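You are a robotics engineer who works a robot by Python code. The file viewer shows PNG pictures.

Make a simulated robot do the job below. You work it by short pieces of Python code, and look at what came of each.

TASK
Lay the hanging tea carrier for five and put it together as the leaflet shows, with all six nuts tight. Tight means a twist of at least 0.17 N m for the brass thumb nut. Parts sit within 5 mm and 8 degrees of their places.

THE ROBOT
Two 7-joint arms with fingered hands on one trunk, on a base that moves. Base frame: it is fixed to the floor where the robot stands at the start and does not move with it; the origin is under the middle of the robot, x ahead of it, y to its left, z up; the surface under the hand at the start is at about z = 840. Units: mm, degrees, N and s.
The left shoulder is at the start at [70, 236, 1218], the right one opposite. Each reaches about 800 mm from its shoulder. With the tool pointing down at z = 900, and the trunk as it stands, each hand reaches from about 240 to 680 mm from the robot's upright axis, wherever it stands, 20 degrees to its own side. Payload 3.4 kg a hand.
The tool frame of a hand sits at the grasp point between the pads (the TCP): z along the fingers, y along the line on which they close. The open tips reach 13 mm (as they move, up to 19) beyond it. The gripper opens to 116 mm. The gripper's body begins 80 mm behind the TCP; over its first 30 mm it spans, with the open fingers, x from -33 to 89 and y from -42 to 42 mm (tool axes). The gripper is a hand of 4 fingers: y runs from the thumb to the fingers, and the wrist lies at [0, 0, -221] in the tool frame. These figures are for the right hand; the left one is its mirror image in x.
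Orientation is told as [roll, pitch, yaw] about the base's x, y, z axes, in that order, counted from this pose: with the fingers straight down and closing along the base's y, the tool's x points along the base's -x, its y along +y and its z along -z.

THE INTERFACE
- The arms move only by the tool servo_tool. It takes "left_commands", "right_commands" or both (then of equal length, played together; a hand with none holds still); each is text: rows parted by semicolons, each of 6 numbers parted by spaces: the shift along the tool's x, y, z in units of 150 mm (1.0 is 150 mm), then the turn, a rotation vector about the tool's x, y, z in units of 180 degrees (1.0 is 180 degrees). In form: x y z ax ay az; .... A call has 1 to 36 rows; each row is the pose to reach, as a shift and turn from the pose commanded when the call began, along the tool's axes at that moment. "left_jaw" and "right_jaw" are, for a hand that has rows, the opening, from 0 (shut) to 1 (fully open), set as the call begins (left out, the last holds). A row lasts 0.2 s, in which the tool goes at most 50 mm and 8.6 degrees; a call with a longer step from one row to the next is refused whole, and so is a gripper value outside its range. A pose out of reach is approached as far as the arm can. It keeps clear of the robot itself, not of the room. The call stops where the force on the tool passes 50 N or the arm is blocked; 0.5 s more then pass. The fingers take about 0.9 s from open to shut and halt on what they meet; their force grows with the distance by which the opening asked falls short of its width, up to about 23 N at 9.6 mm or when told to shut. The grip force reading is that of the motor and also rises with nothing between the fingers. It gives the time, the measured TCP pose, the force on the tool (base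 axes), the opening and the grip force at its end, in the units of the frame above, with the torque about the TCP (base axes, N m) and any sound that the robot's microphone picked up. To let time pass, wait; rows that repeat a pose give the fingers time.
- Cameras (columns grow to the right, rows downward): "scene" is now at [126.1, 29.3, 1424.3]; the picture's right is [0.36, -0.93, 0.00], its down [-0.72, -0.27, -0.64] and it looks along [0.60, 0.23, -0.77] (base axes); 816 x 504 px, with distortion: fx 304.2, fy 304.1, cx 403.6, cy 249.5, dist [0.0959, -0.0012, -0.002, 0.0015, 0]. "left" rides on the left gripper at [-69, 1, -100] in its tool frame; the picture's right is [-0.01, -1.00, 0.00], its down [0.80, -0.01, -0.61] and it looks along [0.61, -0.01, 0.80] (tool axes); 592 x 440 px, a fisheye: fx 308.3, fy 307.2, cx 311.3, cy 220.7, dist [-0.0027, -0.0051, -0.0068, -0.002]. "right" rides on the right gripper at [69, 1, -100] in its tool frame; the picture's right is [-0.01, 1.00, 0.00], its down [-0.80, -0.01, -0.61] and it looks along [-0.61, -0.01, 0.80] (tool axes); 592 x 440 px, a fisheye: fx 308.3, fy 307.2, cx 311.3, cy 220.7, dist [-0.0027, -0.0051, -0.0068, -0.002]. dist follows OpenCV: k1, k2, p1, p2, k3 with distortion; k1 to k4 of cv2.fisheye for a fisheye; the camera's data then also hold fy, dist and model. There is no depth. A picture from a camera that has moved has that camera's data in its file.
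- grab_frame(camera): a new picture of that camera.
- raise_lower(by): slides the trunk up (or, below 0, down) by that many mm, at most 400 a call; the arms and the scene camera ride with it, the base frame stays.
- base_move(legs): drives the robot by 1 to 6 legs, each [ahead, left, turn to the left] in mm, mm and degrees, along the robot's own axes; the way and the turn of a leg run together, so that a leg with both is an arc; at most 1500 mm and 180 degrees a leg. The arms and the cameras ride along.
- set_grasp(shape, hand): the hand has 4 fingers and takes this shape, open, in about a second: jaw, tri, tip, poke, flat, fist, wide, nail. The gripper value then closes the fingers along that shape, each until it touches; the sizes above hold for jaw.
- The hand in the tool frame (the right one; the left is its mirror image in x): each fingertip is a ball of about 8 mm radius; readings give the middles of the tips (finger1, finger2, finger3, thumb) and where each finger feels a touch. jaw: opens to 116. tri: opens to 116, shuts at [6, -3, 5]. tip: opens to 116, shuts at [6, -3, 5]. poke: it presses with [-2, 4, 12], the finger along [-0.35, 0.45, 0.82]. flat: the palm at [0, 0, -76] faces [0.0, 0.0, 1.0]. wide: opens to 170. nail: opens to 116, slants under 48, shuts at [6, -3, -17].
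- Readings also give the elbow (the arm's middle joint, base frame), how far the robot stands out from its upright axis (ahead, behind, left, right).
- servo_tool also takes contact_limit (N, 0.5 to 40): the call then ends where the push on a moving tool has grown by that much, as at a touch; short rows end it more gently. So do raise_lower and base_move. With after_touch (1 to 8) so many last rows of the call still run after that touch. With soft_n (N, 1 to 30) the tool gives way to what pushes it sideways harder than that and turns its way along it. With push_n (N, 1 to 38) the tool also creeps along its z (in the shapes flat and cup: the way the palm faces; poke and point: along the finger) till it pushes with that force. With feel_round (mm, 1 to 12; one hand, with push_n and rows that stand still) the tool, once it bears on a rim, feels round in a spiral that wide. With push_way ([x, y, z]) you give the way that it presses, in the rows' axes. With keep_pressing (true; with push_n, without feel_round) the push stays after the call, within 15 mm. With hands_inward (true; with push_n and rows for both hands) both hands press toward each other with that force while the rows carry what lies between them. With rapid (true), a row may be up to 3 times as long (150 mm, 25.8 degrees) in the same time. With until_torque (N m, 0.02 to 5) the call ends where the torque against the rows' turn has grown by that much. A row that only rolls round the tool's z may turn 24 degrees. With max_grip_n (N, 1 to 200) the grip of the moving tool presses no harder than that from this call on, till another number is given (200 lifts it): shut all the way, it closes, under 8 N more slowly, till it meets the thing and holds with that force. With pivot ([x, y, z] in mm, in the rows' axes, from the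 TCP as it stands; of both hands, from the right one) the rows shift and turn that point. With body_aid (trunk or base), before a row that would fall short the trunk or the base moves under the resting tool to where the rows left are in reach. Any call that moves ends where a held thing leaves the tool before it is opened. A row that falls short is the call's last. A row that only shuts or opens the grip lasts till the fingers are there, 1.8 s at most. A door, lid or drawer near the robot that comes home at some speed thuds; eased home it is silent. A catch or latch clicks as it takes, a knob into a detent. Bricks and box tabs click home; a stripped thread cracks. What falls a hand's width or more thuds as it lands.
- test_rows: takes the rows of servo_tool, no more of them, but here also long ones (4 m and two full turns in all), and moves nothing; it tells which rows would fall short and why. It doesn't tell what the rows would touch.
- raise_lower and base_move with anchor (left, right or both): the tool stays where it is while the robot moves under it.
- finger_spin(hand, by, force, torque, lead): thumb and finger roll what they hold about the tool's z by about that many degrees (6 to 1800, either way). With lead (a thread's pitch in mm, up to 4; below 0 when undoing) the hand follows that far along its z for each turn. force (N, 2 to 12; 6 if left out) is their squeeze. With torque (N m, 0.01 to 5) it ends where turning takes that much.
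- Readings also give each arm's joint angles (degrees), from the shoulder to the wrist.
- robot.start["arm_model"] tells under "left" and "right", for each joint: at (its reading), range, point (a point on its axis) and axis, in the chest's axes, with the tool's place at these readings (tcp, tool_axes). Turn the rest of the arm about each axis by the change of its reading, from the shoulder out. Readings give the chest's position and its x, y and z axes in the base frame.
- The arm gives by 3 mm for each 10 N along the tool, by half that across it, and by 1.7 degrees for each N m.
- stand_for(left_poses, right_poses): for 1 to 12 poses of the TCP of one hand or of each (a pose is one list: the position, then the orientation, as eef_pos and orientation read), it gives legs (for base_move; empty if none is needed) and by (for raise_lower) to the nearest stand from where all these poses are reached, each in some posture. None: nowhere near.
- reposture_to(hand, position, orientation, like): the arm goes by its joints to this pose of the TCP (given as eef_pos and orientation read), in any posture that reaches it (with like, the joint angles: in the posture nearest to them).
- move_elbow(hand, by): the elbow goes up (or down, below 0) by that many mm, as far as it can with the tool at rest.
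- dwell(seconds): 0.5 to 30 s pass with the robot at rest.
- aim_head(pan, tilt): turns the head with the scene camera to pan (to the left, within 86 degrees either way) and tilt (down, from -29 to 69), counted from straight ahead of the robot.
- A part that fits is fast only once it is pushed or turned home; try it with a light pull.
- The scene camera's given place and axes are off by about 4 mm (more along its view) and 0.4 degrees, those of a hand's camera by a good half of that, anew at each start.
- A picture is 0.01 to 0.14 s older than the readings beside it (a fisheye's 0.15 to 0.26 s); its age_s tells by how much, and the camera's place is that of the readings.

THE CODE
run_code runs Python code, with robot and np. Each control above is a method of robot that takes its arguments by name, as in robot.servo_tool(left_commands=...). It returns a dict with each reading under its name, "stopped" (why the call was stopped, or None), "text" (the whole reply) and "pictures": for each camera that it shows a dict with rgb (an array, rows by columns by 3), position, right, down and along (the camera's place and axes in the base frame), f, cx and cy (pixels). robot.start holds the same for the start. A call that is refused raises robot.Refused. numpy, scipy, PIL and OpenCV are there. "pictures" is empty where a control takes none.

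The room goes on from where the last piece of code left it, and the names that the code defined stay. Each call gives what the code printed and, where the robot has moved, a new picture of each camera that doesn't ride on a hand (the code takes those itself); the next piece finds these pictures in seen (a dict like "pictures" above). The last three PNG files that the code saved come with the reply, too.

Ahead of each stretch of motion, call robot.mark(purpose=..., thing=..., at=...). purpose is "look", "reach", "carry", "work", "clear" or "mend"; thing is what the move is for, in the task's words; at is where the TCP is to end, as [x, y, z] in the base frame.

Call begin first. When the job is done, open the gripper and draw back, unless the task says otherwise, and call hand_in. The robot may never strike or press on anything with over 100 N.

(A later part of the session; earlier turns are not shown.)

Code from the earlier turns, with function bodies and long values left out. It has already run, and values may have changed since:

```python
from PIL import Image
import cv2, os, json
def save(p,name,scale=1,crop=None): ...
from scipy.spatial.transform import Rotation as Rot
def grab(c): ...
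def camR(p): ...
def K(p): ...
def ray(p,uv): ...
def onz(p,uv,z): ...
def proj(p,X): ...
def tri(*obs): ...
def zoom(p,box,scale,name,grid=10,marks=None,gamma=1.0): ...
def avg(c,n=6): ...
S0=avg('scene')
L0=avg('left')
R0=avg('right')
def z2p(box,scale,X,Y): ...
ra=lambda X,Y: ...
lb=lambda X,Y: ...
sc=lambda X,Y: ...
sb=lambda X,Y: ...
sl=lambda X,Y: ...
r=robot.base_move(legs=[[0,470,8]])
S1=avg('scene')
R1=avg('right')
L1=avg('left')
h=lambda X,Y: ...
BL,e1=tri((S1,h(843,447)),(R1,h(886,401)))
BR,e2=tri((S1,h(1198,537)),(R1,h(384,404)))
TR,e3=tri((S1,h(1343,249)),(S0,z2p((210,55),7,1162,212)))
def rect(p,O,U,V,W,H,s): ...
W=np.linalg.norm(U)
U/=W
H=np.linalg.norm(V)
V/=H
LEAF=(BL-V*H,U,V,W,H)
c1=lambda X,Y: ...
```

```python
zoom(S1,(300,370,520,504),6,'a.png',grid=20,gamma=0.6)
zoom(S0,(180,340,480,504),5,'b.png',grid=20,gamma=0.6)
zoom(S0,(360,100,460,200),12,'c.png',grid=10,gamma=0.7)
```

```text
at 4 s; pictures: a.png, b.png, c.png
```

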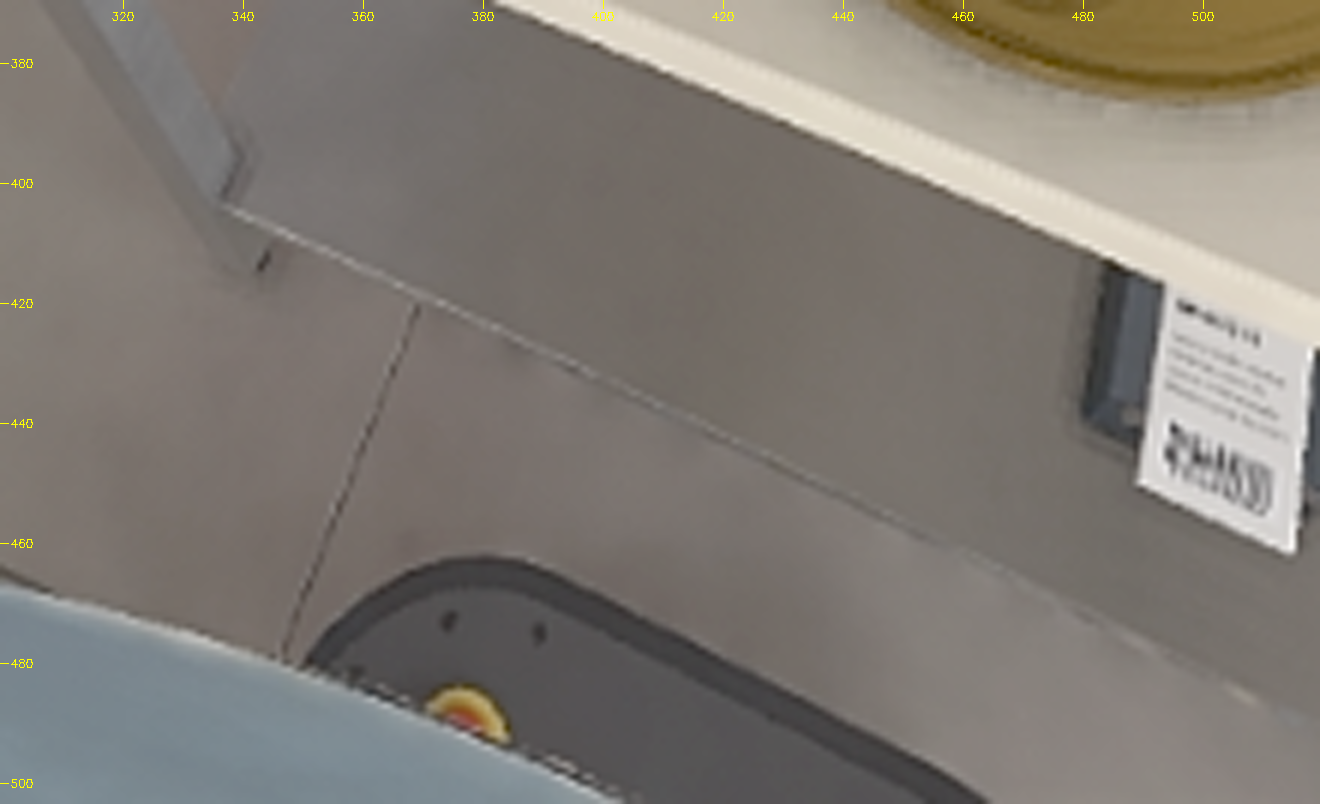

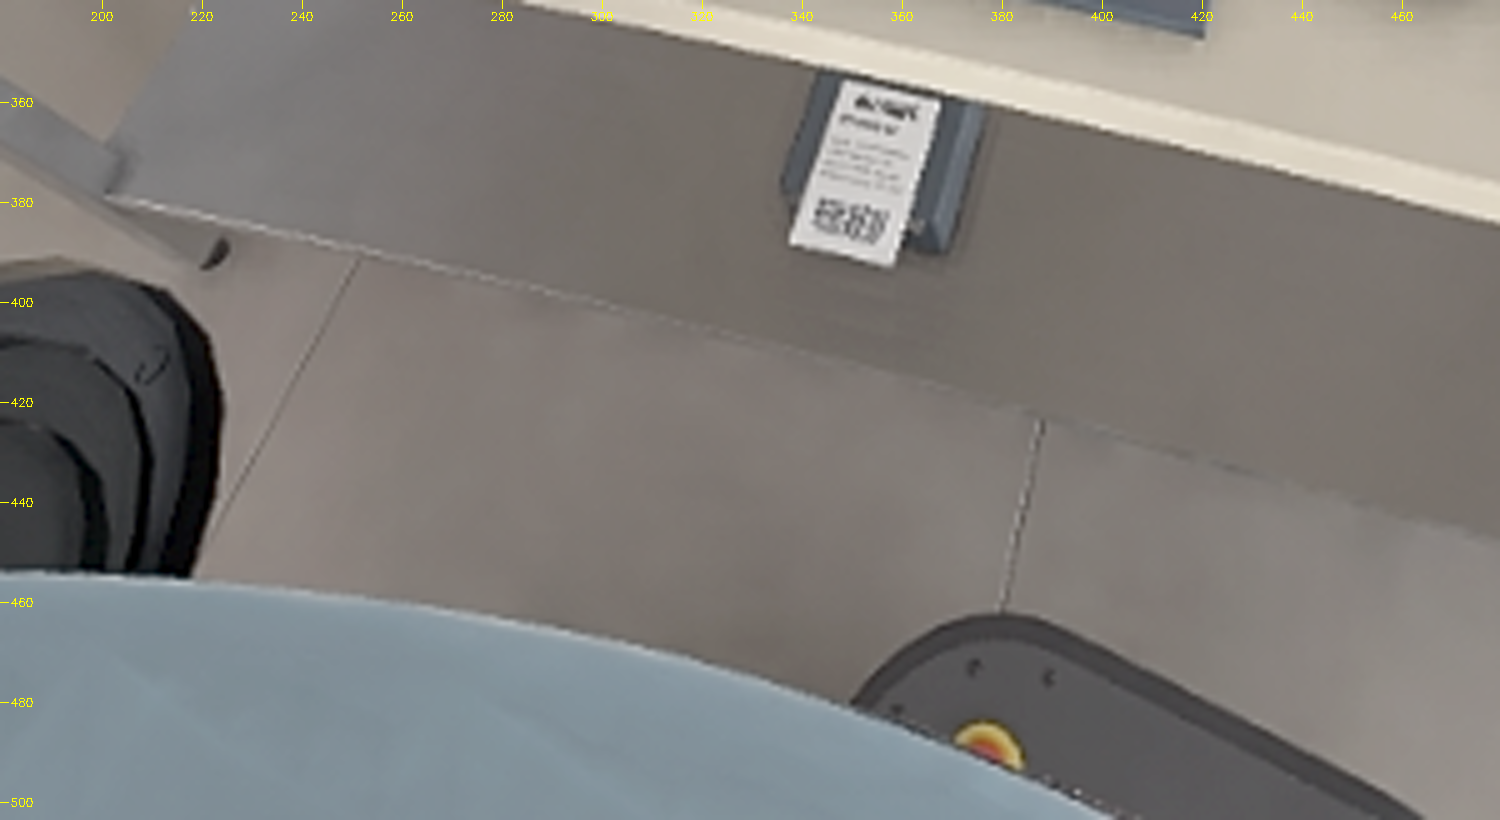

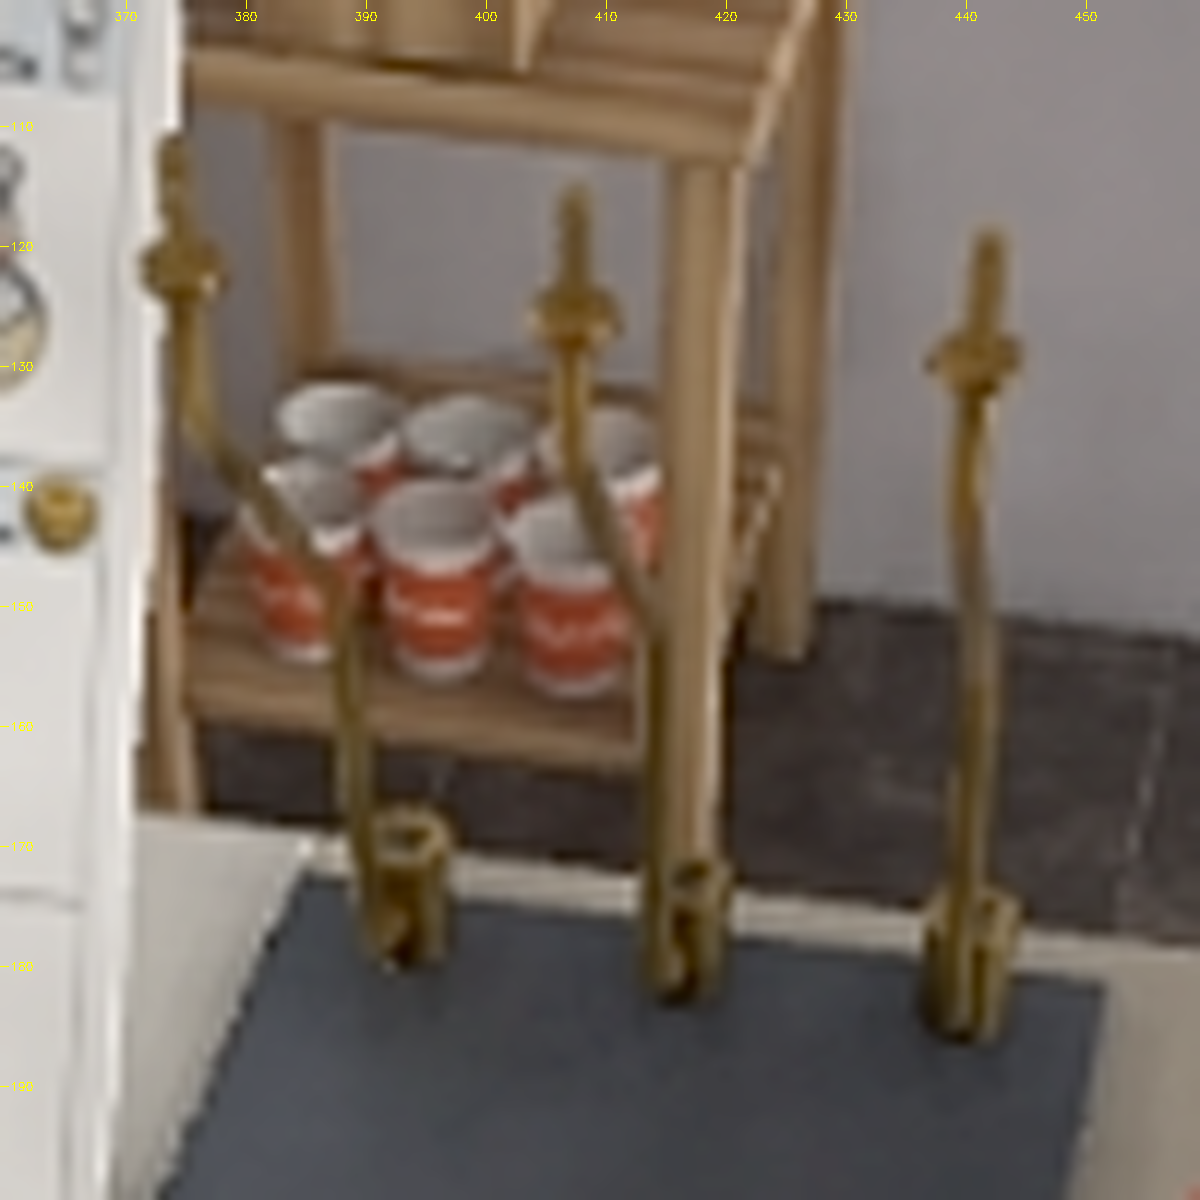

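```python
a1=lambda X,Y: z2p((300,370),6,X,Y); b0=lambda X,Y: z2p((180,340),5,X,Y); c0=lambda X,Y: z2p((360,100),12,X,Y); m1=lambda X,Y: z2p((600,160),5,X,Y)
TH=np.radians(8.2); TU=np.array([np.cos(TH),np.sin(TH),0]); TV=np.array([-np.sin(TH),np.cos(TH),0])
E0=np.array([206,902,0])@TU
def uv(X): X=np.array(X,float); X=np.r_[X,0] if len(X)==2 else X; return np.array([X@TU-E0,X@TV,X[2]])
def xy(u,v,z=0): return TU*(u+E0)+TV*v+np.array([0,0,z])
X,e=tri((S1,a1(220,204)),(S0,b0(106,195))); print('shelf',X,e,uv(X))
print([uv(q) for q in onz(S0,[b0(1040,418),b0(1300,478)],X[2])])
for z in (200,280): print('base',onz(S0,[b0(850,707),b0(900,655),b0(950,624),b0(1000,612),b0(1060,625),b0(1250,720),b0(1420,815)],z))
for n,a,b in [('r1 tip',(600,31),(175,138)),('r1 collar',(536,91),(183,268)),('r1 bend2',(462,160),(195,420)),('r1 bend1',(250,208),(350,590)),
 ('r2 tip',(925,75),(576,190)),('r2 collar',(848,133),(576,312)),('r2 bend2',(755,203),(573,460)),('r2 bend1',(485,238),(655,625)),('r2 sock',(295,329),(693,880)),('r2 foot',(283,378),(678,975)),
 ('r3 bend1',(712,285),(978,660)),('r3 sock',(489,366),(980,910)),('r3 foot',(482,422),(962,1015))]:
    X,e=tri((S1,m1(*a)),(S0,c0(*b))); print(n,X,e,uv(X))
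for n,a,b in [('nutA',(245,1274),(196,992)),('nutB',(456,1219),(361,932)),('nutC',(241,974),(297,799)),('nutD',(585,851),(573,683)),('nutF',(132,609),(344,558)),('crown1',(337,890),(408,736)),('crown2',(423,776),(507,651)),('crown3',(192,716),(365,632)),('pin',(466,1393),(329,1041)),('pin',(708,1261),(528,931)),('pin',(152,1066),(215,873)),('ringc',(436,712),(423,586)),('glass3',(903,377),None)]:
    if b: X,e=tri((S1,m1(*a)),(S0,sb(*b))); print(n,X,e,uv(X))
print(tri((S1,m1(903,377)),(S0,sc(282,121)),(R0,ra(686,1208))))
print('mat corner',tri((S1,m1(46,1386)),(S0,sb(50,1098))))
print('G2',onz(R0,ra(661,1012),928))
```

```text
shelf [217.3 870.2 204.3] [0.5 0.5] [  6.7 830.3 204.3]
[array([  4.1, 115. , 204.3]), array([ 10.2, -65.3, 204.3])]
base [[ 137.5  214.1  200. ]
 [ 170.2  196.2  200. ]
 [ 194.8  173.   200. ]
 [ 211.5  145.4  200. ]
 [ 219.2  106.7  200. ]
 [ 219.6  -20.4  200. ]
 [ 216.8 -127.   200. ]]
base [[ 136.7  202.   280. ]
 [ 167.3  185.3  280. ]
 [ 190.4  163.6  280. ]
 [ 205.9  137.8  280. ]
 [ 213.1  101.6  280. ]
 [ 213.5  -17.2  280. ]
 [ 210.9 -116.8  280. ]]
r1 tip [ 684.6  306.3 1115.8] [0.1 0.1] [ 388.8  205.5 1115.8]
r1 collar [ 684.9  306.8 1093.4] [0.1 0.1] [ 389.1  206.  1093.4]
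r1 bend2 [ 686.1  307.4 1064.9] [0.3 0.3] [ 390.3  206.4 1064.9]
r1 bend1 [777.6 319.2 971.8] [1.9 1.9] [482.6 205.  971.8]
r2 tip [ 693.9  237.1 1115.3] [0. 0.] [ 388.1  135.7 1115.3]
r2 collar [ 695.   237.2 1094. ] [0.1 0.1] [ 389.2  135.7 1094. ]
r2 bend2 [ 695.9  237.8 1066.3] [0.1 0.1] [ 390.1  136.1 1066.3]
r2 bend1 [779.9 249.6 980. ] [0.1 0.1] [474.9 135.8 980. ]
r2 sock [833.2 255.7 877.9] [0.1 0.1] [528.6 134.3 877.9]
r2 foot [813.3 252.1 865.1] [0.1 0.1] [508.4 133.5 865.1]
r3 bend1 [791.1 182.1 977.8] [2.1 2.1] [476.4  67.4 977.8]
r3 sock [843.6 186.7 879.1] [0.5 0.5] [529.   64.5 879.1]
r3 foot [818.6 182.5 868. ] [0.3 0.3] [503.7  63.9 868. ]
nutA [382.1 248.  867.1] [0.1 0.1] [ 81.  190.9 867.1]
nutB [433.  195.9 866.7] [0.2 0.2] [124.  132.2 866.7]
nutC [487.7 251.6 866.5] [0.2 0.2] [186.1 179.4 866.5]
nutD [599.3 155.9 866.4] [0. 0.] [282.9  68.8 866.4]
nutF [639.4 295.2 866. ] [0.1 0.1] [342.5 201.  866. ]
crown1 [546.1 221.1 858.2] [0.1 0.1] [239.6 140.9 858.2]
crown2 [615.3 195.7 857.4] [0.1 0.1] [304.4 105.9 857.4]
crown3 [602.4 267.8 857.4] [0.3 0.3] [301.8 179.1 857.4]
pin [385.4 190.2 856.9] [0.2 0.2] [ 76.1 133.3 856.9]
pin [463.9 131.  857.7] [0.1 0.1] [145.3  63.5 857.7]
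pin [442.2 271.1 859.1] [0.2 0.2] [143.8 205.3 859.1]
ringc [586.7 228.  920. ] [0.6 0.6] [280.7 141.9 920. ]
(array([835.9,  92.8, 926.3]), array([0.6, 1.1, 1.5]))
mat corner (array([326.6, 287.7, 848.3]), array([0.4, 0.4]))
G2 [712.   64.7 928. ]
at 4 s; pictures: none, as the robot has not moved
```

```python
from scipy.optimize import least_squares
from scipy.spatial.transform import Slerp
RZ0=np.diag([-1.,1,-1])
def Rm(rpy): return Rot.from_euler('xyz',rpy,degrees=True).as_matrix()@RZ0
def rpy(R): return Rot.from_matrix(R@RZ0).as_euler('xyz',degrees=True)
def Rt(yaw,tilt=0,tdir=0):
    # tool down with this yaw, then fingers swung by tilt toward world heading tdir
    a=np.radians(tdir); ax=np.array([np.sin(a),-np.cos(a),0])
    return Rot.from_rotvec(ax*np.radians(tilt)).as_matrix()@Rm([0,0,yaw])
ST={}
def upd(r):
    for k,v in r.items():
        if k not in('pictures',): ST[k]=v
    return r
upd(r)
def cur(hd): return np.array(ST[hd+'_eef_pos'],float),Rm(ST[hd+'_orientation'])
AM=robot.start['arm_model']
def fk(hd,q,pts=False):
    m=AM[hd]; R=np.eye(3); t=np.zeros(3); P=[]
    for i in range(7):
        a=np.array(m['axis'][i]); a=a/np.linalg.norm(a); p=np.array(m['point'][i])
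        P.append(R@p+t)
        Ri=Rot.from_rotvec(a*np.radians(q[i]-m['at'][i])).as_matrix()
        t=R@(p-Ri@p)+t; R=R@Ri
    out=(R@np.array(m['tcp'])+t, R@np.array(m['tool_axes']).T)
    return out+(np.array(P),) if pts else out
def chest(stand=None):
    if stand is None: return np.array(ST['chest position'],float),np.array(ST['chest axes'],float).T
    x,y,hd,z=stand; Rc=Rot.from_euler('z',hd,degrees=True).as_matrix()
    return np.array([x,y,z])+Rc@np.array([3.5,1.7,0]),Rc
def ik(hd,p,R,stand=None,q0=None,w=0.02):
    c,Rc=chest(stand); pl=Rc.T@(np.array(p,float)-c); Rl=Rc.T@R
    q0=np.array(ST[hd+'_joint angles'] if q0 is None else q0,float)
    rg=np.array(AM[hd]['range'],float); q0=np.clip(q0,rg[:,0]+.5,rg[:,1]-.5)
    def f(q):
        a,b=fk(hd,q); return np.r_[a-pl,200*Rot.from_matrix(b@Rl.T).as_rotvec(),w*(q-q0)]
    s=least_squares(f,q0,bounds=(rg[:,0],rg[:,1]))
    return s.x,float(np.linalg.norm(s.fun[:6]))
def dense(start,wps,blend=40):
    P=[np.array(start[0],float)]+[np.array(w[0],float) for w in wps]
    Rs=[start[1]]+[w[1] for w in wps]
    bl=[0]+[(w[2] if len(w)>2 else blend) for w in wps]
    n=len(P); sl=Slerp(np.arange(n),Rot.from_matrix(np.array(Rs)))
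    L=[max(np.linalg.norm(P[i+1]-P[i]),1e-6) for i in range(n-1)]
    lin=lambda t:(lambda i:P[i]+(P[i+1]-P[i])*(t-i))(min(int(t),n-2))
    ts=[];ps=[];t0=0
    for i in range(1,n):
        if i<n-1: a=min(bl[i]/L[i-1],0.5); b=min(bl[i]/L[i],0.5)
        else: a=b=0
        for t in np.linspace(t0,i-a,60,endpoint=(i==n-1)): ts.append(t); ps.append(lin(t))
        if i<n-1:
            A,B=lin(i-a),lin(i+b)
            if a+b>0:
                for s in np.linspace(0,1,40,endpoint=False):
                    ps.append((1-s)**2*A+2*s*(1-s)*P[i]+s*s*B); ts.append((1-s)**2*(i-a)+2*s*(1-s)*i+s*s*(i+b))
            t0=i+b
    return np.array(ps),sl(np.clip(ts,0,n-1))
def plan(start,wps,v=42,w=7.5,blend=40,n=None,ramp=2.5):
    ps,rs=dense(start,wps,blend)
    ds=np.maximum(np.linalg.norm(np.diff(ps,axis=0),axis=1)/v,np.degrees((rs[1:]*rs[:-1].inv()).magnitude())/w)+1e-9
    s=np.r_[0,np.cumsum(ds)]; S=s[-1]
    N=max(int(np.ceil(S+min(ramp,max(S,1)))),1)
    if n: N=max(N,n)
    k=np.arange(N)+0.5; rr=min(ramp,N/2)
    vel=np.minimum(1,np.minimum(k/rr,(N-k)/rr)); u=np.cumsum(vel)/vel.sum()*S
    u=np.minimum(u,S)
    P=np.stack([np.interp(u,s,ps[:,j]) for j in range(3)],1)
    Q=Slerp(s,rs)(u).as_matrix()
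    return list(zip(P,Q))
def rows(start,poses):
    p0,R0_=start
    return '; '.join(' '.join('%.5f'%x for x in np.r_[R0_.T@(p-p0)/150,Rot.from_matrix(R0_.T@R).as_rotvec()/np.pi]) for p,R in poses)
def brief(r,hands=('left','right')):
    for hd in hands:
        print(hd,'pos',r[hd+'_eef_pos'],'rpy',r[hd+'_orientation'],'F',r[hd+'_ft_force'],'T',r[hd+'_wrist_torque'],'w',r[hd+'_grip_width'],'gf',r[hd+'_finger_force'],'q',r[hd+'_joint angles'])
    known=('time','left_','right_','trunk','robot x','stands','chest','head')
    ex=[l for l in r['text'].split('\n') if not l.startswith(known) or 'touch' in l]
    print('t',r['time'],'chest z',r['chest position'][2],'stopped:',r['stopped'],ex)
def go(left=None,right=None,v=42,w=7.5,blend=40,hold=0,test=False,quiet=False,**kw):
    hs={k:x for k,x in(('left',left),('right',right)) if x is not None}
    pl={k:plan(cur(k),x,v,w,blend) for k,x in hs.items()}
    N=max(len(x) for x in pl.values())
    pl={k:plan(cur(k),x,v,w,blend,n=N) for k,x in hs.items()}
    pl={k:x+[x[-1]]*hold for k,x in pl.items()}
    assert N+hold<=36,N
    a={k+'_commands':rows(cur(k),x) for k,x in pl.items()}
    if test:
        t=robot.test_rows(**a); print(N,'rows:',t['text']); return t
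    r=upd(robot.servo_tool(**a,**kw))
    if not quiet: brief(r,hs.keys())
    return r
print('counter',[uv(q) for q in onz(S1,[h(227,793),h(627,375)],0)])
b=xy(-268,560); LS=(b[0],b[1],-16,1219); print(LS)
for n,hd,p,R in [('bowl','left',[656,828,872],Rt(8)),('bowl10','left',[656,828,872],Rt(8,10,8)),('bowlhover','left',[650,850,1040],Rt(8,10,8)),('L1','left',[635,919,905],Rt(8)),('L2','left',[737,849,905],Rt(8,20,8)),
  ('s1','left',[297,752,855],Rt(53)),('s3','left',[281,862,855],Rt(-37)),('s3','left',[281,862,855],Rt(53)),('ring','left',[415,440,860],Rt(8)),('ring','left',[345,511,860],Rt(8)),('ringhi','left',[429,523,1040],Rt(8)),('s5','right',[445,17,855],Rt(8)),('s5h','right',[430,40,1000],Rt(8))]:
    print(n,*ik(hd,p,R,LS))
print(robot.stand_for(left_poses=[[656,828,872,0,0,8],[635,919,905,0,0,8],[281,862,855,0,0,8],[415,440,860,0,0,8]],right_poses=[[445,17,855,0,0,8]])['text'])
```

```text
counter [array([-231.8, 1748.8,    0. ]), array([1229.8, 1739.1,    0. ])]
(np.float64(-15.986896344610749), np.float64(563.4807026125351), -16, 1219)
bowl [  64.3   42.5  -62.    44.  -110.    83.5  -67.9] 0.046258012959259534
bowl10 [  56.4   51.8  -58.9   63.9 -114.8   76.   -57.6] 0.018660319071468506
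bowlhover [  71.2   58.2  -53.7   71.5 -111.4   97.2  -59.1] 0.018432599439432294
L1 [  62.    55.2  -57.5   50.3 -107.5   86.9  -74.9] 0.036175695176794975
L2 [  67.    42.6  -62.2   41.8 -117.    66.6  -68.2] 0.046187445913467254
s1 [  29.6   86.5  -67.9  144.  -123.5   71.5   41.4] 2.713638836982843
s3 [  38.1  112.9  -86.2  143.7 -118.8   49.5  -68.8] 0.026787083269691227
s3 [  47.6  112.9  -94.2  143.7 -119.    52.5   19.1] 0.03422897842377449
ring [  56.3   12.3  -73.3   84.3 -123.5   94.1   -0.1] 0.015912539584760268
ring [  46.3   26.8  -71.7  111.6 -127.2   99.3    9.2] 0.01509486557787896
ringhi [  71.6   27.6  -61.9  104.  -101.9  112.1    4.1] 0.01209092752117747
s5 [  69.9   35.3  -76.    36.3   78.5  -78.3 -113.8] 0.040272434669440416
s5h [  80.6   48.1  -72.9   62.6   79.7  -96.1 -101. ] 0.014095494616238964
legs: None
by: None
at 4 s; pictures: scene
```

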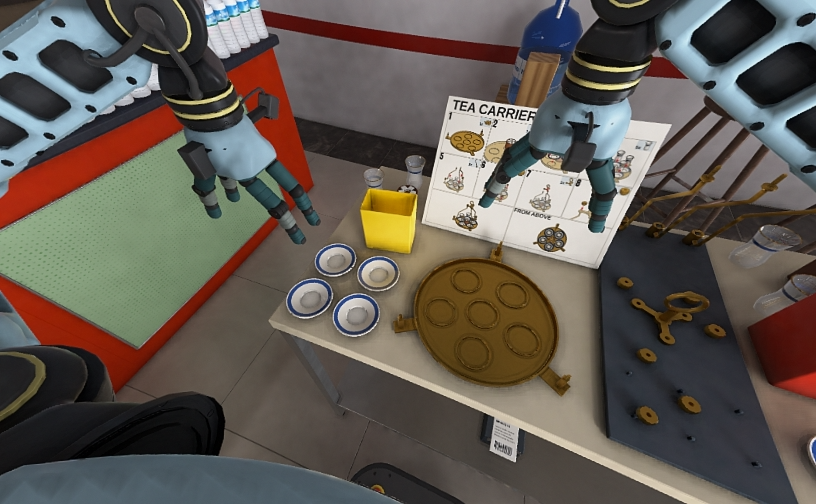

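```python
def leg_to(u,v,hd):
    x,y,h0=ST['robot x, y, heading']; t=xy(u,v); d=np.array([t[0]-x,t[1]-y]); dh=hd-h0; m=np.radians(h0+dh/2)
    k=1/np.sinc(np.radians(dh)/2/np.pi)
    return [float(k*(d[0]*np.cos(m)+d[1]*np.sin(m))),float(k*(-d[0]*np.sin(m)+d[1]*np.cos(m))),float(dh)]
lg=leg_to(-262,555,-14); print(lg)
robot.mark(purpose='reach',thing='sugar bowl',at=[656,828,875])
r=upd(robot.base_move(legs=[lg])); brief(r); print(r['robot x, y, heading'],uv(r['robot x, y, heading'][:2]))
S2=grab('scene'); L2p=grab('left'); R2=grab('right')
save(S2,'a.png',2); save(L2p,'b.png',2); save(R2,'c.png',2)
```

```text
[20.77507285313183, 93.28292610626968, -22.5]
left pos [403.9, 792.6, 1124.6] rpy [0.0, 0.1, -13.8] F [-0.1, 0.4, -1.3] T [0.01, -0.01, 0.01] w 116.0 gf 0.1 q [64.9, 79.9, -37.1, 125.9, -76.3, 115.1, -43.0]
right pos [444.7, 422.2, 1153.1] rpy [-0.1, 0.0, -13.8] F [-0.3, -0.1, 0.3] T [-0.01, -0.02, -0.01] w 116.0 gf 0.1 q [93.2, 13.0, -65.5, 80.5, 88.9, -115.4, -22.0]
t 5.3 chest z 1219.6 stopped: None []
[-10.3, 565.7, -13.7] [-262.1  561.4    0. ]
at 5 s; pictures: scene, a.png, b.png, c.png
```

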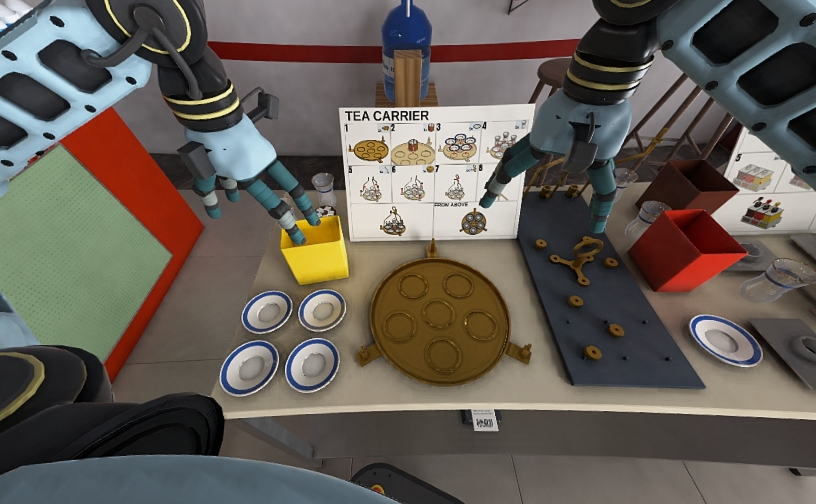

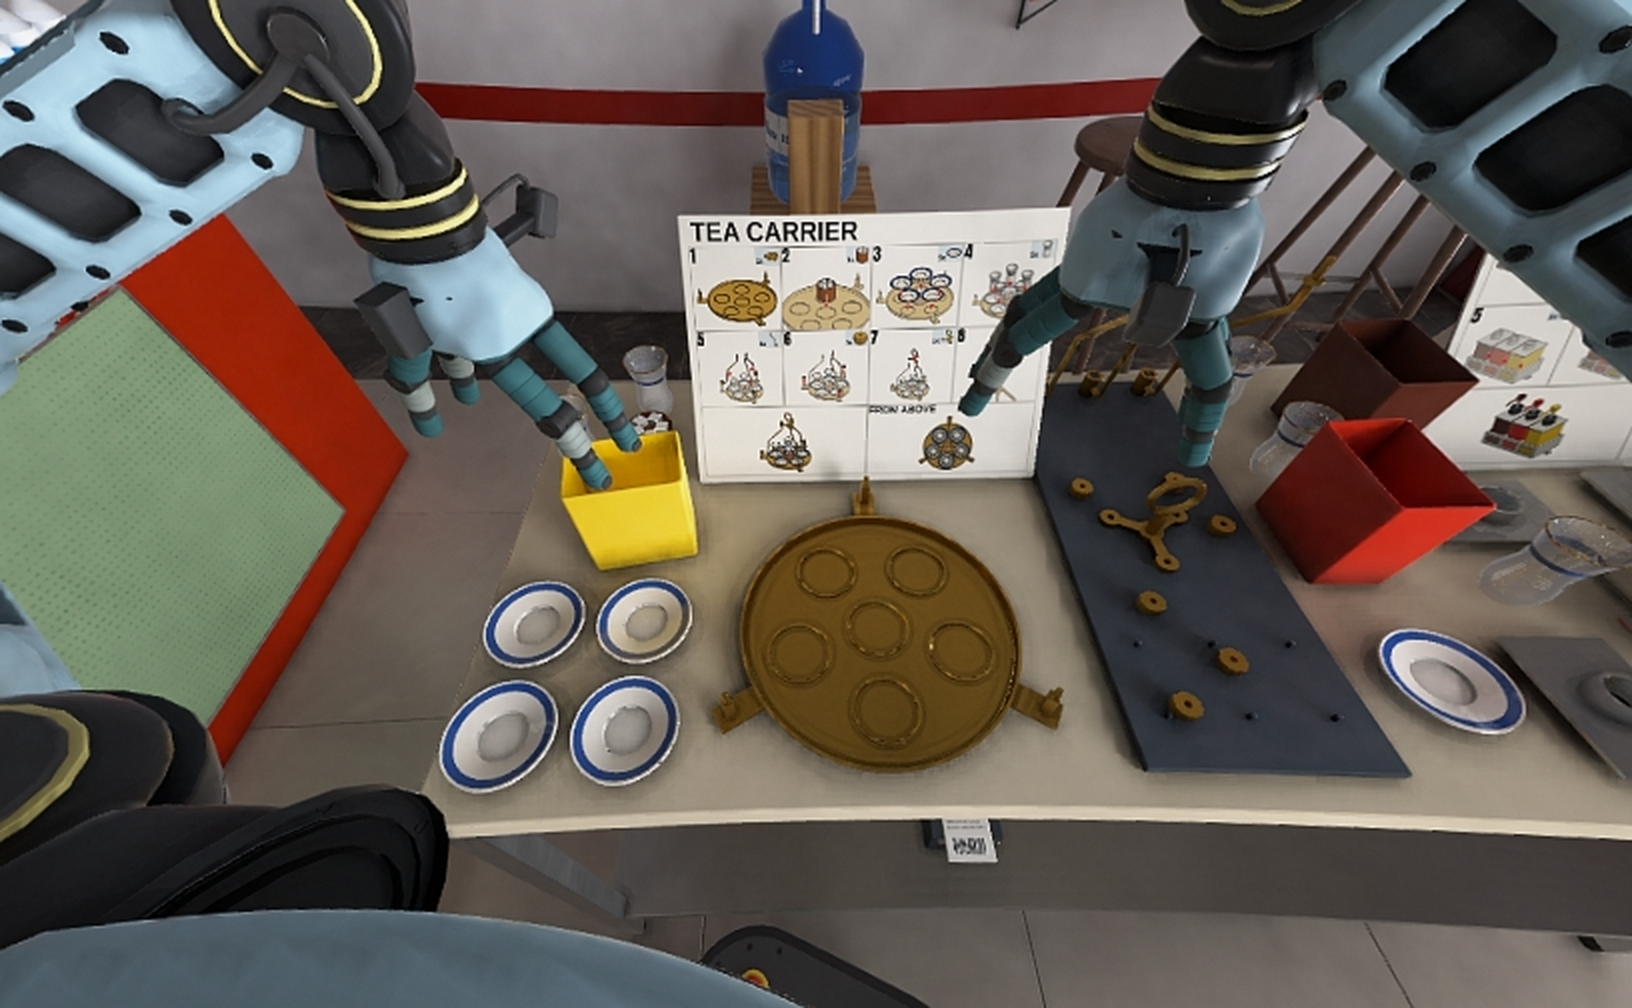

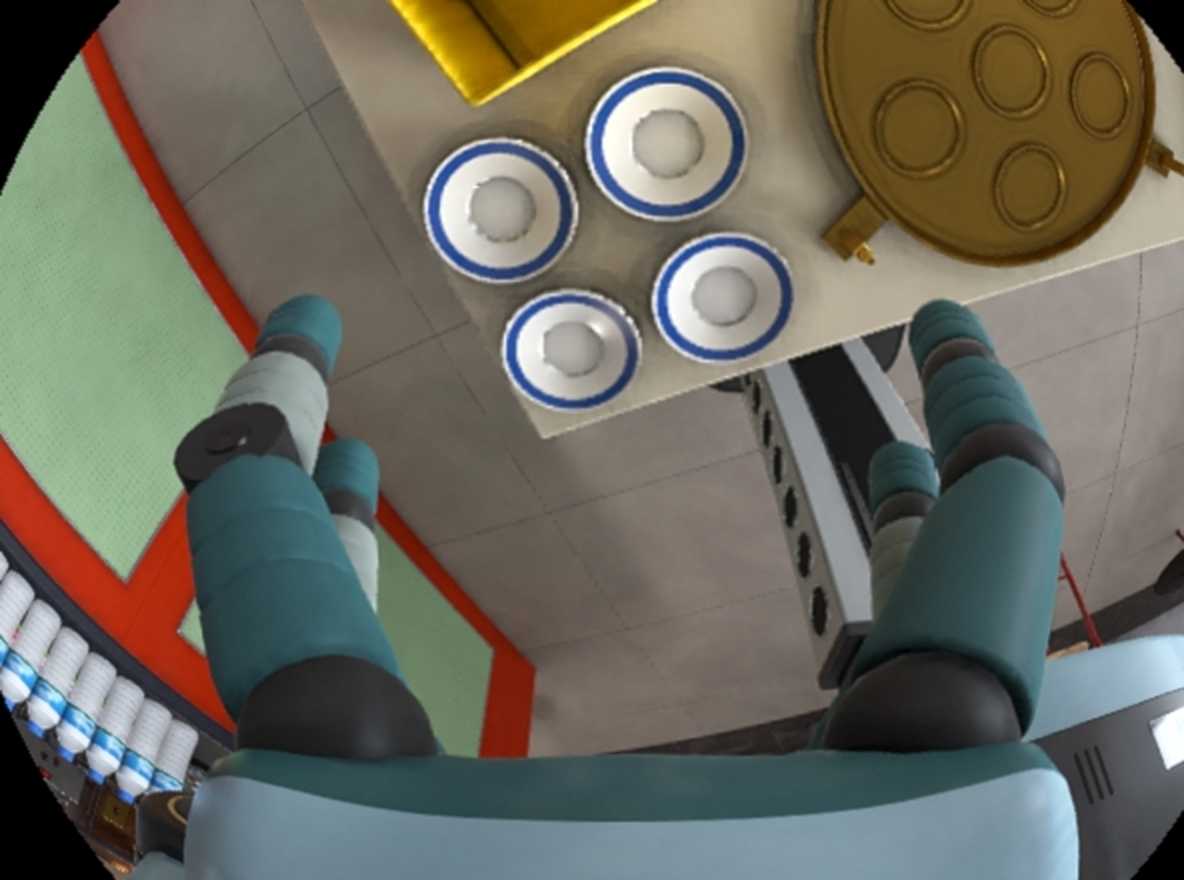

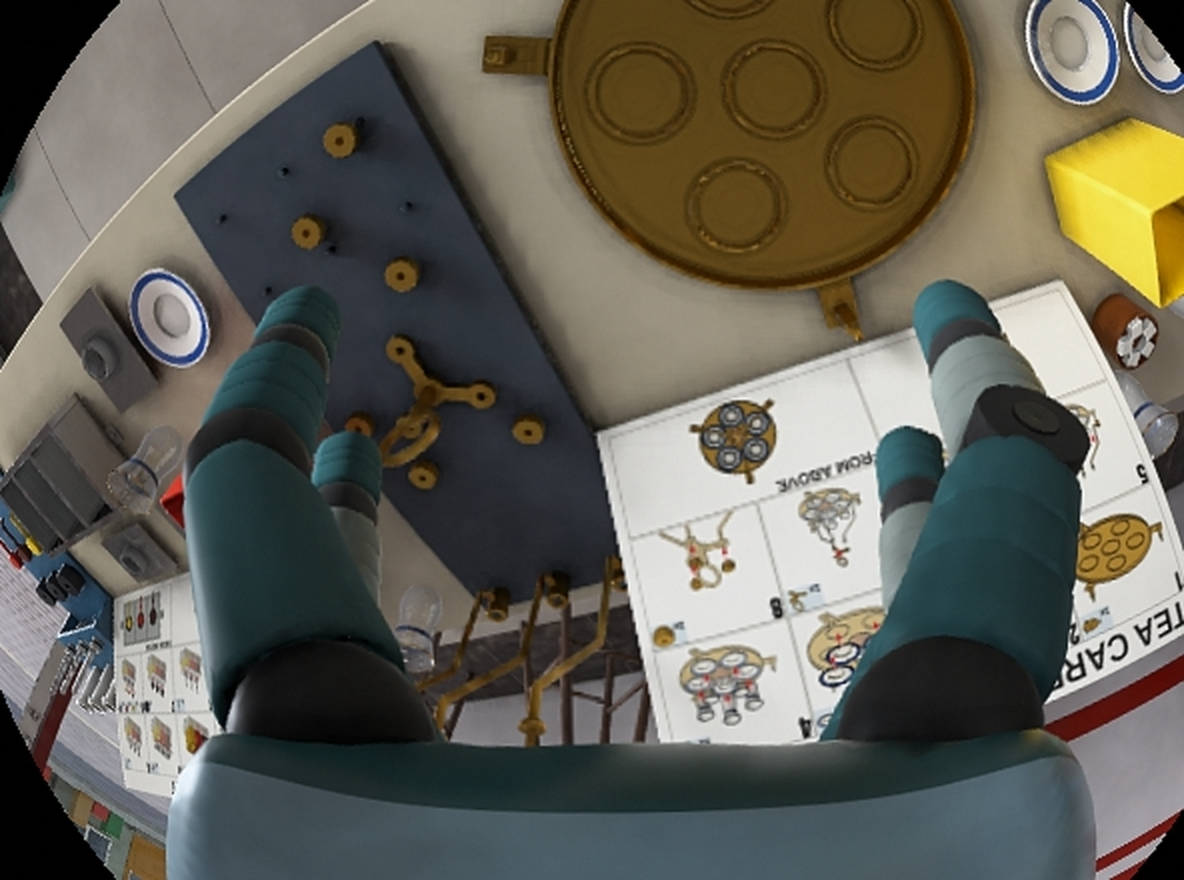

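```python
from scipy.ndimage import map_coordinates, gaussian_filter
def samp(p,X,img=None):
    m=proj(p,np.reshape(X,(-1,3))); a=np.asarray(p['rgb'],float) if img is None else img
    if a.ndim==2: a=a[...,None]
    o=np.stack([map_coordinates(a[...,k],[m[:,1],m[:,0]],order=1,mode='constant',cval=np.nan) for k in range(a.shape[2])],-1)
    return o.reshape(np.shape(X)[:-1]+(a.shape[2],))
def circfit(P,w=None,r0=None):
    c=P.mean(0)
    if r0 is None: s=least_squares(lambda x:np.hypot(*(P-x[:2]).T)-x[2],np.r_[c,np.hypot(*(P-c).T).mean()],loss='soft_l1',f_scale=0.4); return s.x,np.median(abs(s.fun))
    s=least_squares(lambda x:np.hypot(*(P-x[:2]).T)-r0,c,loss='soft_l1',f_scale=0.4); return np.r_[s.x,r0],np.median(abs(s.fun))
def fit_band(p,c,z,r0=42.5,span=12,it=3):
    a=np.asarray(p['rgb'],float); bl=np.clip((a[...,2]-a[...,0])/(a[...,2]+a[...,0]+20)-0.15,0,1)*(a[...,2]>60)
    c=np.array(c[:2],float); th=np.radians(np.arange(0,360,4)); r=r0
    for k in range(it):
        rr=r+np.arange(-span,span+.01,0.25)
        X=np.stack([c[0]+np.cos(th)[:,None]*rr,c[1]+np.sin(th)[:,None]*rr,np.full((len(th),len(rr)),z)],-1)
        s=samp(p,X,bl)[...,0]; ok=np.isfinite(s).all(1); s=np.nan_to_num(s)
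        ok&=(s.max(1)>0.12)&(s[:,0]<0.05)&(s[:,-1]<0.05)
        if ok.sum()<25: return None
        rc=(s[ok]*rr).sum(1)/s[ok].sum(1); P=c+np.c_[np.cos(th[ok]),np.sin(th[ok])]*rc[:,None]
        x,e=circfit(P); c=x[:2]; r=x[2]; span=max(8,span*0.7)
    return np.r_[c,z],r,e,int(ok.sum())
def top(p,c,z,half,s=4,ang=None):
    # view from above, table's far side up
    g=(np.arange(int(2*half*s))+0.5)/s-half; a,b=np.meshgrid(g,g)
    X=np.array([c[0],c[1],z])-b[...,None]*TU-a[...,None]*TV
    m=proj(p,X.reshape(-1,3)).reshape(a.shape+(2,)).astype(np.float32)
    return cv2.remap(np.asarray(p['rgb']).astype(np.float32),m[...,0],m[...,1],cv2.INTER_CUBIC).clip(0,255).astype(np.uint8)
def fit_ring(p,c,z,r0=29.5,search=7):
    g=np.asarray(p['rgb'],float)[...,:2].mean(2); g=np.log(g+5); g=g-gaussian_filter(g,3)
    th=np.radians(np.arange(0,360,4)); rr=np.arange(22,37,0.5)
    def score(x):
        X=np.stack([x[0]+np.cos(th)[:,None]*rr,x[1]+np.sin(th)[:,None]*rr,np.full((len(th),len(rr)),z)],-1)
        s=samp(p,X,g)[...,0]
        if np.isnan(s).mean()>0.2: return 0
        return -np.nansum(np.nanmean(s,0)**2)
    from scipy.optimize import minimize
    best=min(((score((c[0]+dx,c[1]+dy)),c[0]+dx,c[1]+dy) for dx in np.arange(-search,search+.1,1.4) for dy in np.arange(-search,search+.1,1.4)))
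    if best[0]==0: return None
    s=minimize(score,best[1:],method='Nelder-Mead',options=dict(xatol=0.02,fatol=1e-8,initial_simplex=np.array(best[1:])+np.array([[0,0],[1,0],[0,1]])))
    return np.r_[s.x,z],-s.fun
def fit_hole(p,c,z,search=8):
    s=5; half=24; im=top(p,c,z,half,s).astype(float); br=(im[...,0]-im[...,2])
    g=(np.arange(61)-30)/s; rr=np.hypot(*np.meshgrid(g,g)); 
    T=np.where(rr<2.5,-1/(rr<2.5).sum(),0)+np.where((rr>3.5)&(rr<6),1/((rr>3.5)&(rr<6)).sum(),0)
    f=cv2.filter2D(im[...,0],-1,T); m=cv2.filter2D((br>25).astype(float),-1,np.where((rr>3.5)&(rr<6),1/((rr>3.5)&(rr<6)).sum(),0))
    f=f*(m>0.95); G=(np.arange(f.shape[0])+0.5)/s-half; A,B=np.meshgrid(G,G); f=f*(np.hypot(A,B)<search)
    if f.max()<8: return None
    w=np.clip(f-0.6*f.max(),0,None); a=(w*A).sum()/w.sum(); b=(w*B).sum()/w.sum()
    return np.array([c[0],c[1],z])-b*TU-a*TV,f.max()
PICS={'S0':(S0,'scene',0),'S1':(S1,'scene',1),'S2':(S2,'scene',2),'L0':(L0,'left',0),'L1':(L1,'left',1),'L2':(L2p,'left',2),'R0':(R0,'right',0),'R1':(R1,'right',1),'R2':(R2,'right',2)}
sau={'s1':(297,752),'s2':(404,761),'s3':(281,862),'s4':(389,872),'s5':(446,17)}
nuts={'nA':(382,248),'nB':(433,196),'nC':(487,251),'nD':(598,156),'nE':(660,187),'nF':(639,295)}
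crn={'c1':(546,221),'c2':(615,196),'c3':(602,268)}
rings={'k':(431,524)}
for i in range(5):
    a=np.radians(188.5+72*i); rings['k%d'%i]=(431+84*np.cos(a),524+84*np.sin(a))
OBS=[]
for pn,(p,cam,st) in PICS.items():
    out=[]
    for n,c in sau.items():
        f=fit_band(p,c,853)
        if f and f[3]>55 and f[2]<0.6: OBS.append((pn,n,proj(p,f[0])[0])); out.append('%s %s r%.1f n%d'%(n,f[0][:2],f[1],f[3]))
    for D,z in((nuts,866),(crn,858)):
        for n,c in D.items():
            f=fit_hole(p,c,z)
            if f: OBS.append((pn,n,proj(p,f[0])[0])); out.append('%s %s %.0f'%(n,f[0][:2],f[1]))
    for n,c in rings.items():
        m=proj(p,[c[0],c[1],845])[0]
        if not(15<m[0]<p['rgb'].shape[1]-15 and 15<m[1]<p['rgb'].shape[0]-15): continue
        f=fit_ring(p,c,845)
        if f and f[1]>0.008: OBS.append((pn,n,proj(p,f[0])[0])); out.append('%s %s %.3f'%(n,f[0][:2],f[1]))
    print(pn,'; '.join(out))
```

```text
S0 s5 [449.8  17.4] r41.8 n68; nA [382.4 248.4] 39; nB [433.2 196.1] 36; nC [487.8 251.6] 51; nD [599.3 155.9] 51; nE [661.7 188. ] 47; nF [639.2 295. ] 50; c1 [545.8 221.2] 57; c2 [613.7 196. ] 54; c3 [601.5 267.5] 56; k [429.4 523.1] 0.291; k0 [344.7 510.4] 0.277; k1 [414.4 439. ] 0.260; k2 [500.1 490.7] 0.172; k3 [490.4 582.8] 0.301; k4 [391.5 599.9] 0.349
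S1 s1 [299.3 750.9] r41.8 n65; s3 [283.3 860.3] r41.7 n60; nA [382.5 247.6] 62; nB [433.3 195.5] 53; nC [488.1 251.2] 64; nD [599.6 155.6] 61; nE [660.  187.3] 11; nF [639.3 295.1] 65; c1 [545.8 221.4] 56; c2 [614.  195.9] 62; c3 [602.  267.6] 73; k [429.5 525.3] 0.234; k0 [347.7 513.1] 0.128; k1 [414.9 441.5] 0.220; k2 [505.1 485.9] 0.345; k3 [490.7 584.8] 0.325; k4 [391.4 601.8] 0.134
S2 s1 [298.5 751. ] r41.8 n80; s3 [282.6 860.5] r41.9 n68; s4 [392.  876.6] r41.7 n58; s5 [449.  15.] r41.8 n77; nA [381.6 248. ] 63; nB [432.5 195.8] 46; nC [487.4 251.5] 56; nD [598.6 156.3] 52; nE [662.1 189.7] 23; nF [638.2 295.5] 61; c1 [544.7 221.8] 62; c2 [612.7 195.9] 49; c3 [600.9 267.7] 68; k [427.5 528.4] 0.084; k0 [346.4 512.9] 0.119; k1 [418.  439.7] 0.134; k2 [504.3 486.3] 0.274; k3 [489.3 586.2] 0.256; k4 [394.1 603.3] 0.093
L0 s5 [446.7  16.5] r41.9 n89; nA [380.1 249.8] 59; nB [430.8 197.5] 33; k [429.2 527.3] 0.256; k0 [344. 515.] 0.130; k1 [414.8 442.1] 0.245; k4 [391.  604.8] 0.193
L1 s1 [297.6 753.1] r41.9 n90; s3 [281.2 862.4] r41.8 n90; k [432.  531.8] 0.221; k0 [346.7 514.5] 0.185; k4 [393.6 605.1] 0.220
L2 s1 [293.9 750.4] r42.0 n90; s2 [403.6 766.6] r42.1 n90; s3 [277.5 860.4] r42.0 n73; s4 [387.3 876.7] r42.1 n90; k [428.6 524.2] 0.219; k0 [345. 516.] 0.169; k1 [415.3 443. ] 0.229; k4 [390.2 601.9] 0.191
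R0 s5 [445.2  19.6] r41.9 n90; nA [378.6 250.1] 50; nB [429.6 197.7] 27; nC [484.4 253.3] 56; nD [595.7 157.5] 52; nE [658.4 189.5] 59; c1 [541.9 222.3] 61
R1 s2 [404.9 770. ] r41.7 n78; s3 [279.7 863.1] r41.8 n57; s4 [388.7 878.7] r41.7 n64; nA [380.2 250.5] 60; nB [431.2 198.2] 49; nC [486.1 253.9] 65; nD [598.2 158. ] 37; c1 [544. 224.] 65; c2 [615.  198.8] 31; k [429.3 528.5] 0.223; k1 [415.1 443.5] 0.328; k2 [506.  488.7] 0.150; k3 [491.3 589.1] 0.157; k4 [391.2 605.6] 0.272
R2 s5 [446.1  14.3] r42.0 n62; nA [378.4 248.5] 53; nB [429.7 196.3] 51; nC [484.5 252.5] 60; nE [659.6 189.7] 49; nF [636.4 296.8] 57; c1 [542.9 222.7] 64; c2 [613.7 198.3] 17; c3 [599.2 269.2] 70; k [427. 528.] 0.262; k1 [412.7 442.4] 0.274; k2 [504.1 488.1] 0.188; k3 [488.9 588.9] 0.226
at 5 s; pictures: none, as the robot has not moved
```

```python
CAL={c:np.zeros(6) for c in('scene','left','right')}
def corr(p,x,extra=None):
    q=dict(p); Rc=camR(p); U_,_,V_=np.linalg.svd(Rc); Rc=U_@V_
    Rn=Rot.from_rotvec(np.radians(x[3:])).as_matrix()@Rc; pos=np.array(p['position'],float)+Rc.T@x[:3]
    if extra is not None:
        pos=pos+extra[:3]; Rn=Rn@Rot.from_rotvec(np.radians(extra[3:])).as_matrix().T
    q['position']=pos; q['right'],q['down'],q['along']=Rn
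    return q
def BA(obs,pics,init,sig={},fixz={},verbose=True):
    names=sorted({o[1] for o in obs}); pn=sorted({o[0] for o in obs}); cams=['scene','left','right']
    x0=np.r_[np.concatenate([CAL[c] for c in cams]),np.zeros(6*len(pn)),np.concatenate([init[n] for n in names])]
    by={k:[o for o in obs if o[0]==k] for k in pn}
    def un(x): return {c:x[6*i:6*i+6] for i,c in enumerate(cams)},{k:x[18+6*i:24+6*i] for i,k in enumerate(pn)},{n:x[18+6*len(pn)+3*i:][:3] for i,n in enumerate(names)}
    def f(x):
        C,E,P=un(x); r=[]
        for k in pn:
            q=corr(pics[k][0],C[pics[k][1]],E[k])
            d=proj(q,[P[o[1]] for o in by[k]])-np.array([o[2] for o in by[k]])
            r.append((d/np.array([sig.get(o[1][0],0.25) for o in by[k]])[:,None]).ravel())
        for c in cams: s=1 if c=='scene' else 0.6; r.append(C[c]/(s*np.array([2.5,2.5,4,.3,.3,.3])))
        for k in pn: r.append(E[k]/np.array([.5,.5,.5,.08,.08,.08]))
        for g in 'snkc':
            z=np.array([P[n][2] for n in names if n[0]==g])
            if len(z): r.append((z-z.mean())/0.2)
        return np.concatenate(r)
    s=least_squares(f,x0,loss='soft_l1',f_scale=2,x_scale='jac',max_nfev=40)
    C,E,P=un(s.x)
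    if verbose:
        print('rms',np.sqrt(np.mean(s.fun**2)))
        for c in cams: print(c,np.round(C[c],2).tolist())
        for k in pn: print(k,np.round(E[k],2).tolist())
        for n in names: print(n,P[n],uv(P[n]))
    return C,E,P
init={**{n:np.r_[c,853] for n,c in sau.items()},**{n:np.r_[c,866] for n,c in nuts.items()},**{n:np.r_[c,858] for n,c in crn.items()},**{n:np.r_[c,845] for n,c in rings.items()}}
OB2=[o for o in OBS if not(o[1]=='nE' and o[0] in('S1','S2')) and not(o[1]=='c2' and o[0] in('R1','R2'))]
C,E,PT=BA(OB2,PICS,init,sig={'k':1.0})
```

```text
rms 0.4677748848390632
scene [-3.53, 2.14, -1.98, -0.13, 0.01, -0.04]
left [-0.89, 0.6, 0.81, 0.01, 0.09, -0.07]
right [0.04, -0.16, -0.65, 0.07, -0.08, -0.15]
L0 [0.1, 0.04, 0.07, 0.0, -0.02, 0.03]
L1 [-0.34, -0.57, 0.11, -0.09, 0.06, -0.02]
L2 [0.35, 0.47, -0.17, 0.06, -0.07, -0.03]
R0 [0.04, 0.02, 0.06, 0.0, -0.04, 0.04]
R1 [-0.24, -0.3, 0.4, -0.05, 0.05, -0.01]
R2 [0.25, 0.18, -0.46, 0.06, -0.04, -0.04]
S0 [-0.08, -0.0, -0.06, 0.01, 0.03, -0.02]
S1 [0.02, 0.19, 0.03, 0.04, -0.03, 0.02]
S2 [-0.11, -0.08, 0.0, -0.04, 0.01, 0.0]
c1 [542.9 224.3 858.3] [236.8 144.6 858.3]
c2 [611.1 198.8 858.3] [300.7 109.6 858.3]
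c3 [599.3 270.5 858.3] [299.3 182.3 858.3]
k [428.3 529.1 844.5] [166.9 462.6 844.5]
k0 [343.9 516.2 844.5] [ 81.5 461.9 844.5]
k1 [414.1 443.9 844.5] [140.6 380.3 844.5]
k2 [504.4 489.5 844.5] [236.5 412.6 844.5]
k3 [490.2 589.6 844.5] [236.7 513.7 844.5]
k4 [390.4 605.5 844.5] [140.3 543.6 844.5]
nA [379.1 251.2 866.9] [ 78.5 194.5 866.9]
nB [429.9 199.  866.9] [121.3 135.6 866.9]
nC [484.8 254.6 866.9] [183.6 182.8 866.9]
nD [596.4 158.9 866.8] [280.4  72.2 866.8]
nE [659.3 191.1 866.8] [347.2  95.1 866.8]
nF [636.4 298.1 866.9] [339.9 204.3 866.9]
s1 [295.6 753.5 856. ] [ 67.5 703.6 856. ]
s2 [404.3 769.1 856.1] [177.3 703.6 856.1]
s3 [279.7 862.2 856.1] [ 67.3 813.5 856.1]
s4 [388.4 878.1 856.1] [177.2 813.7 856.1]
s5 [445.2  20.4 856.1] [111.  -43.3 856.1]
at 5 s; pictures: none, as the robot has not moved
```

```python
CAL.update({k:v.copy() for k,v in C.items()})
RAW={}
def snap(c,name=None):
    p=grab(c); q=corr(p,CAL[c]); q['raw']=p; q['cam']=c
    if c!='scene': q['tcp']=cur(c)
    if name: RAW[name]=q
    return q
CP={k:corr(p,CAL[c],E[k]) for k,(p,c,s) in PICS.items()}
zoom(R2,(510,125,592,245),10,'a.png',grid=10,gamma=0.8)
zoom(S2,(270,95,380,255),7,'b.png',grid=10,gamma=0.8)
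```

```text
at 5 s; pictures: a.png, b.png
```

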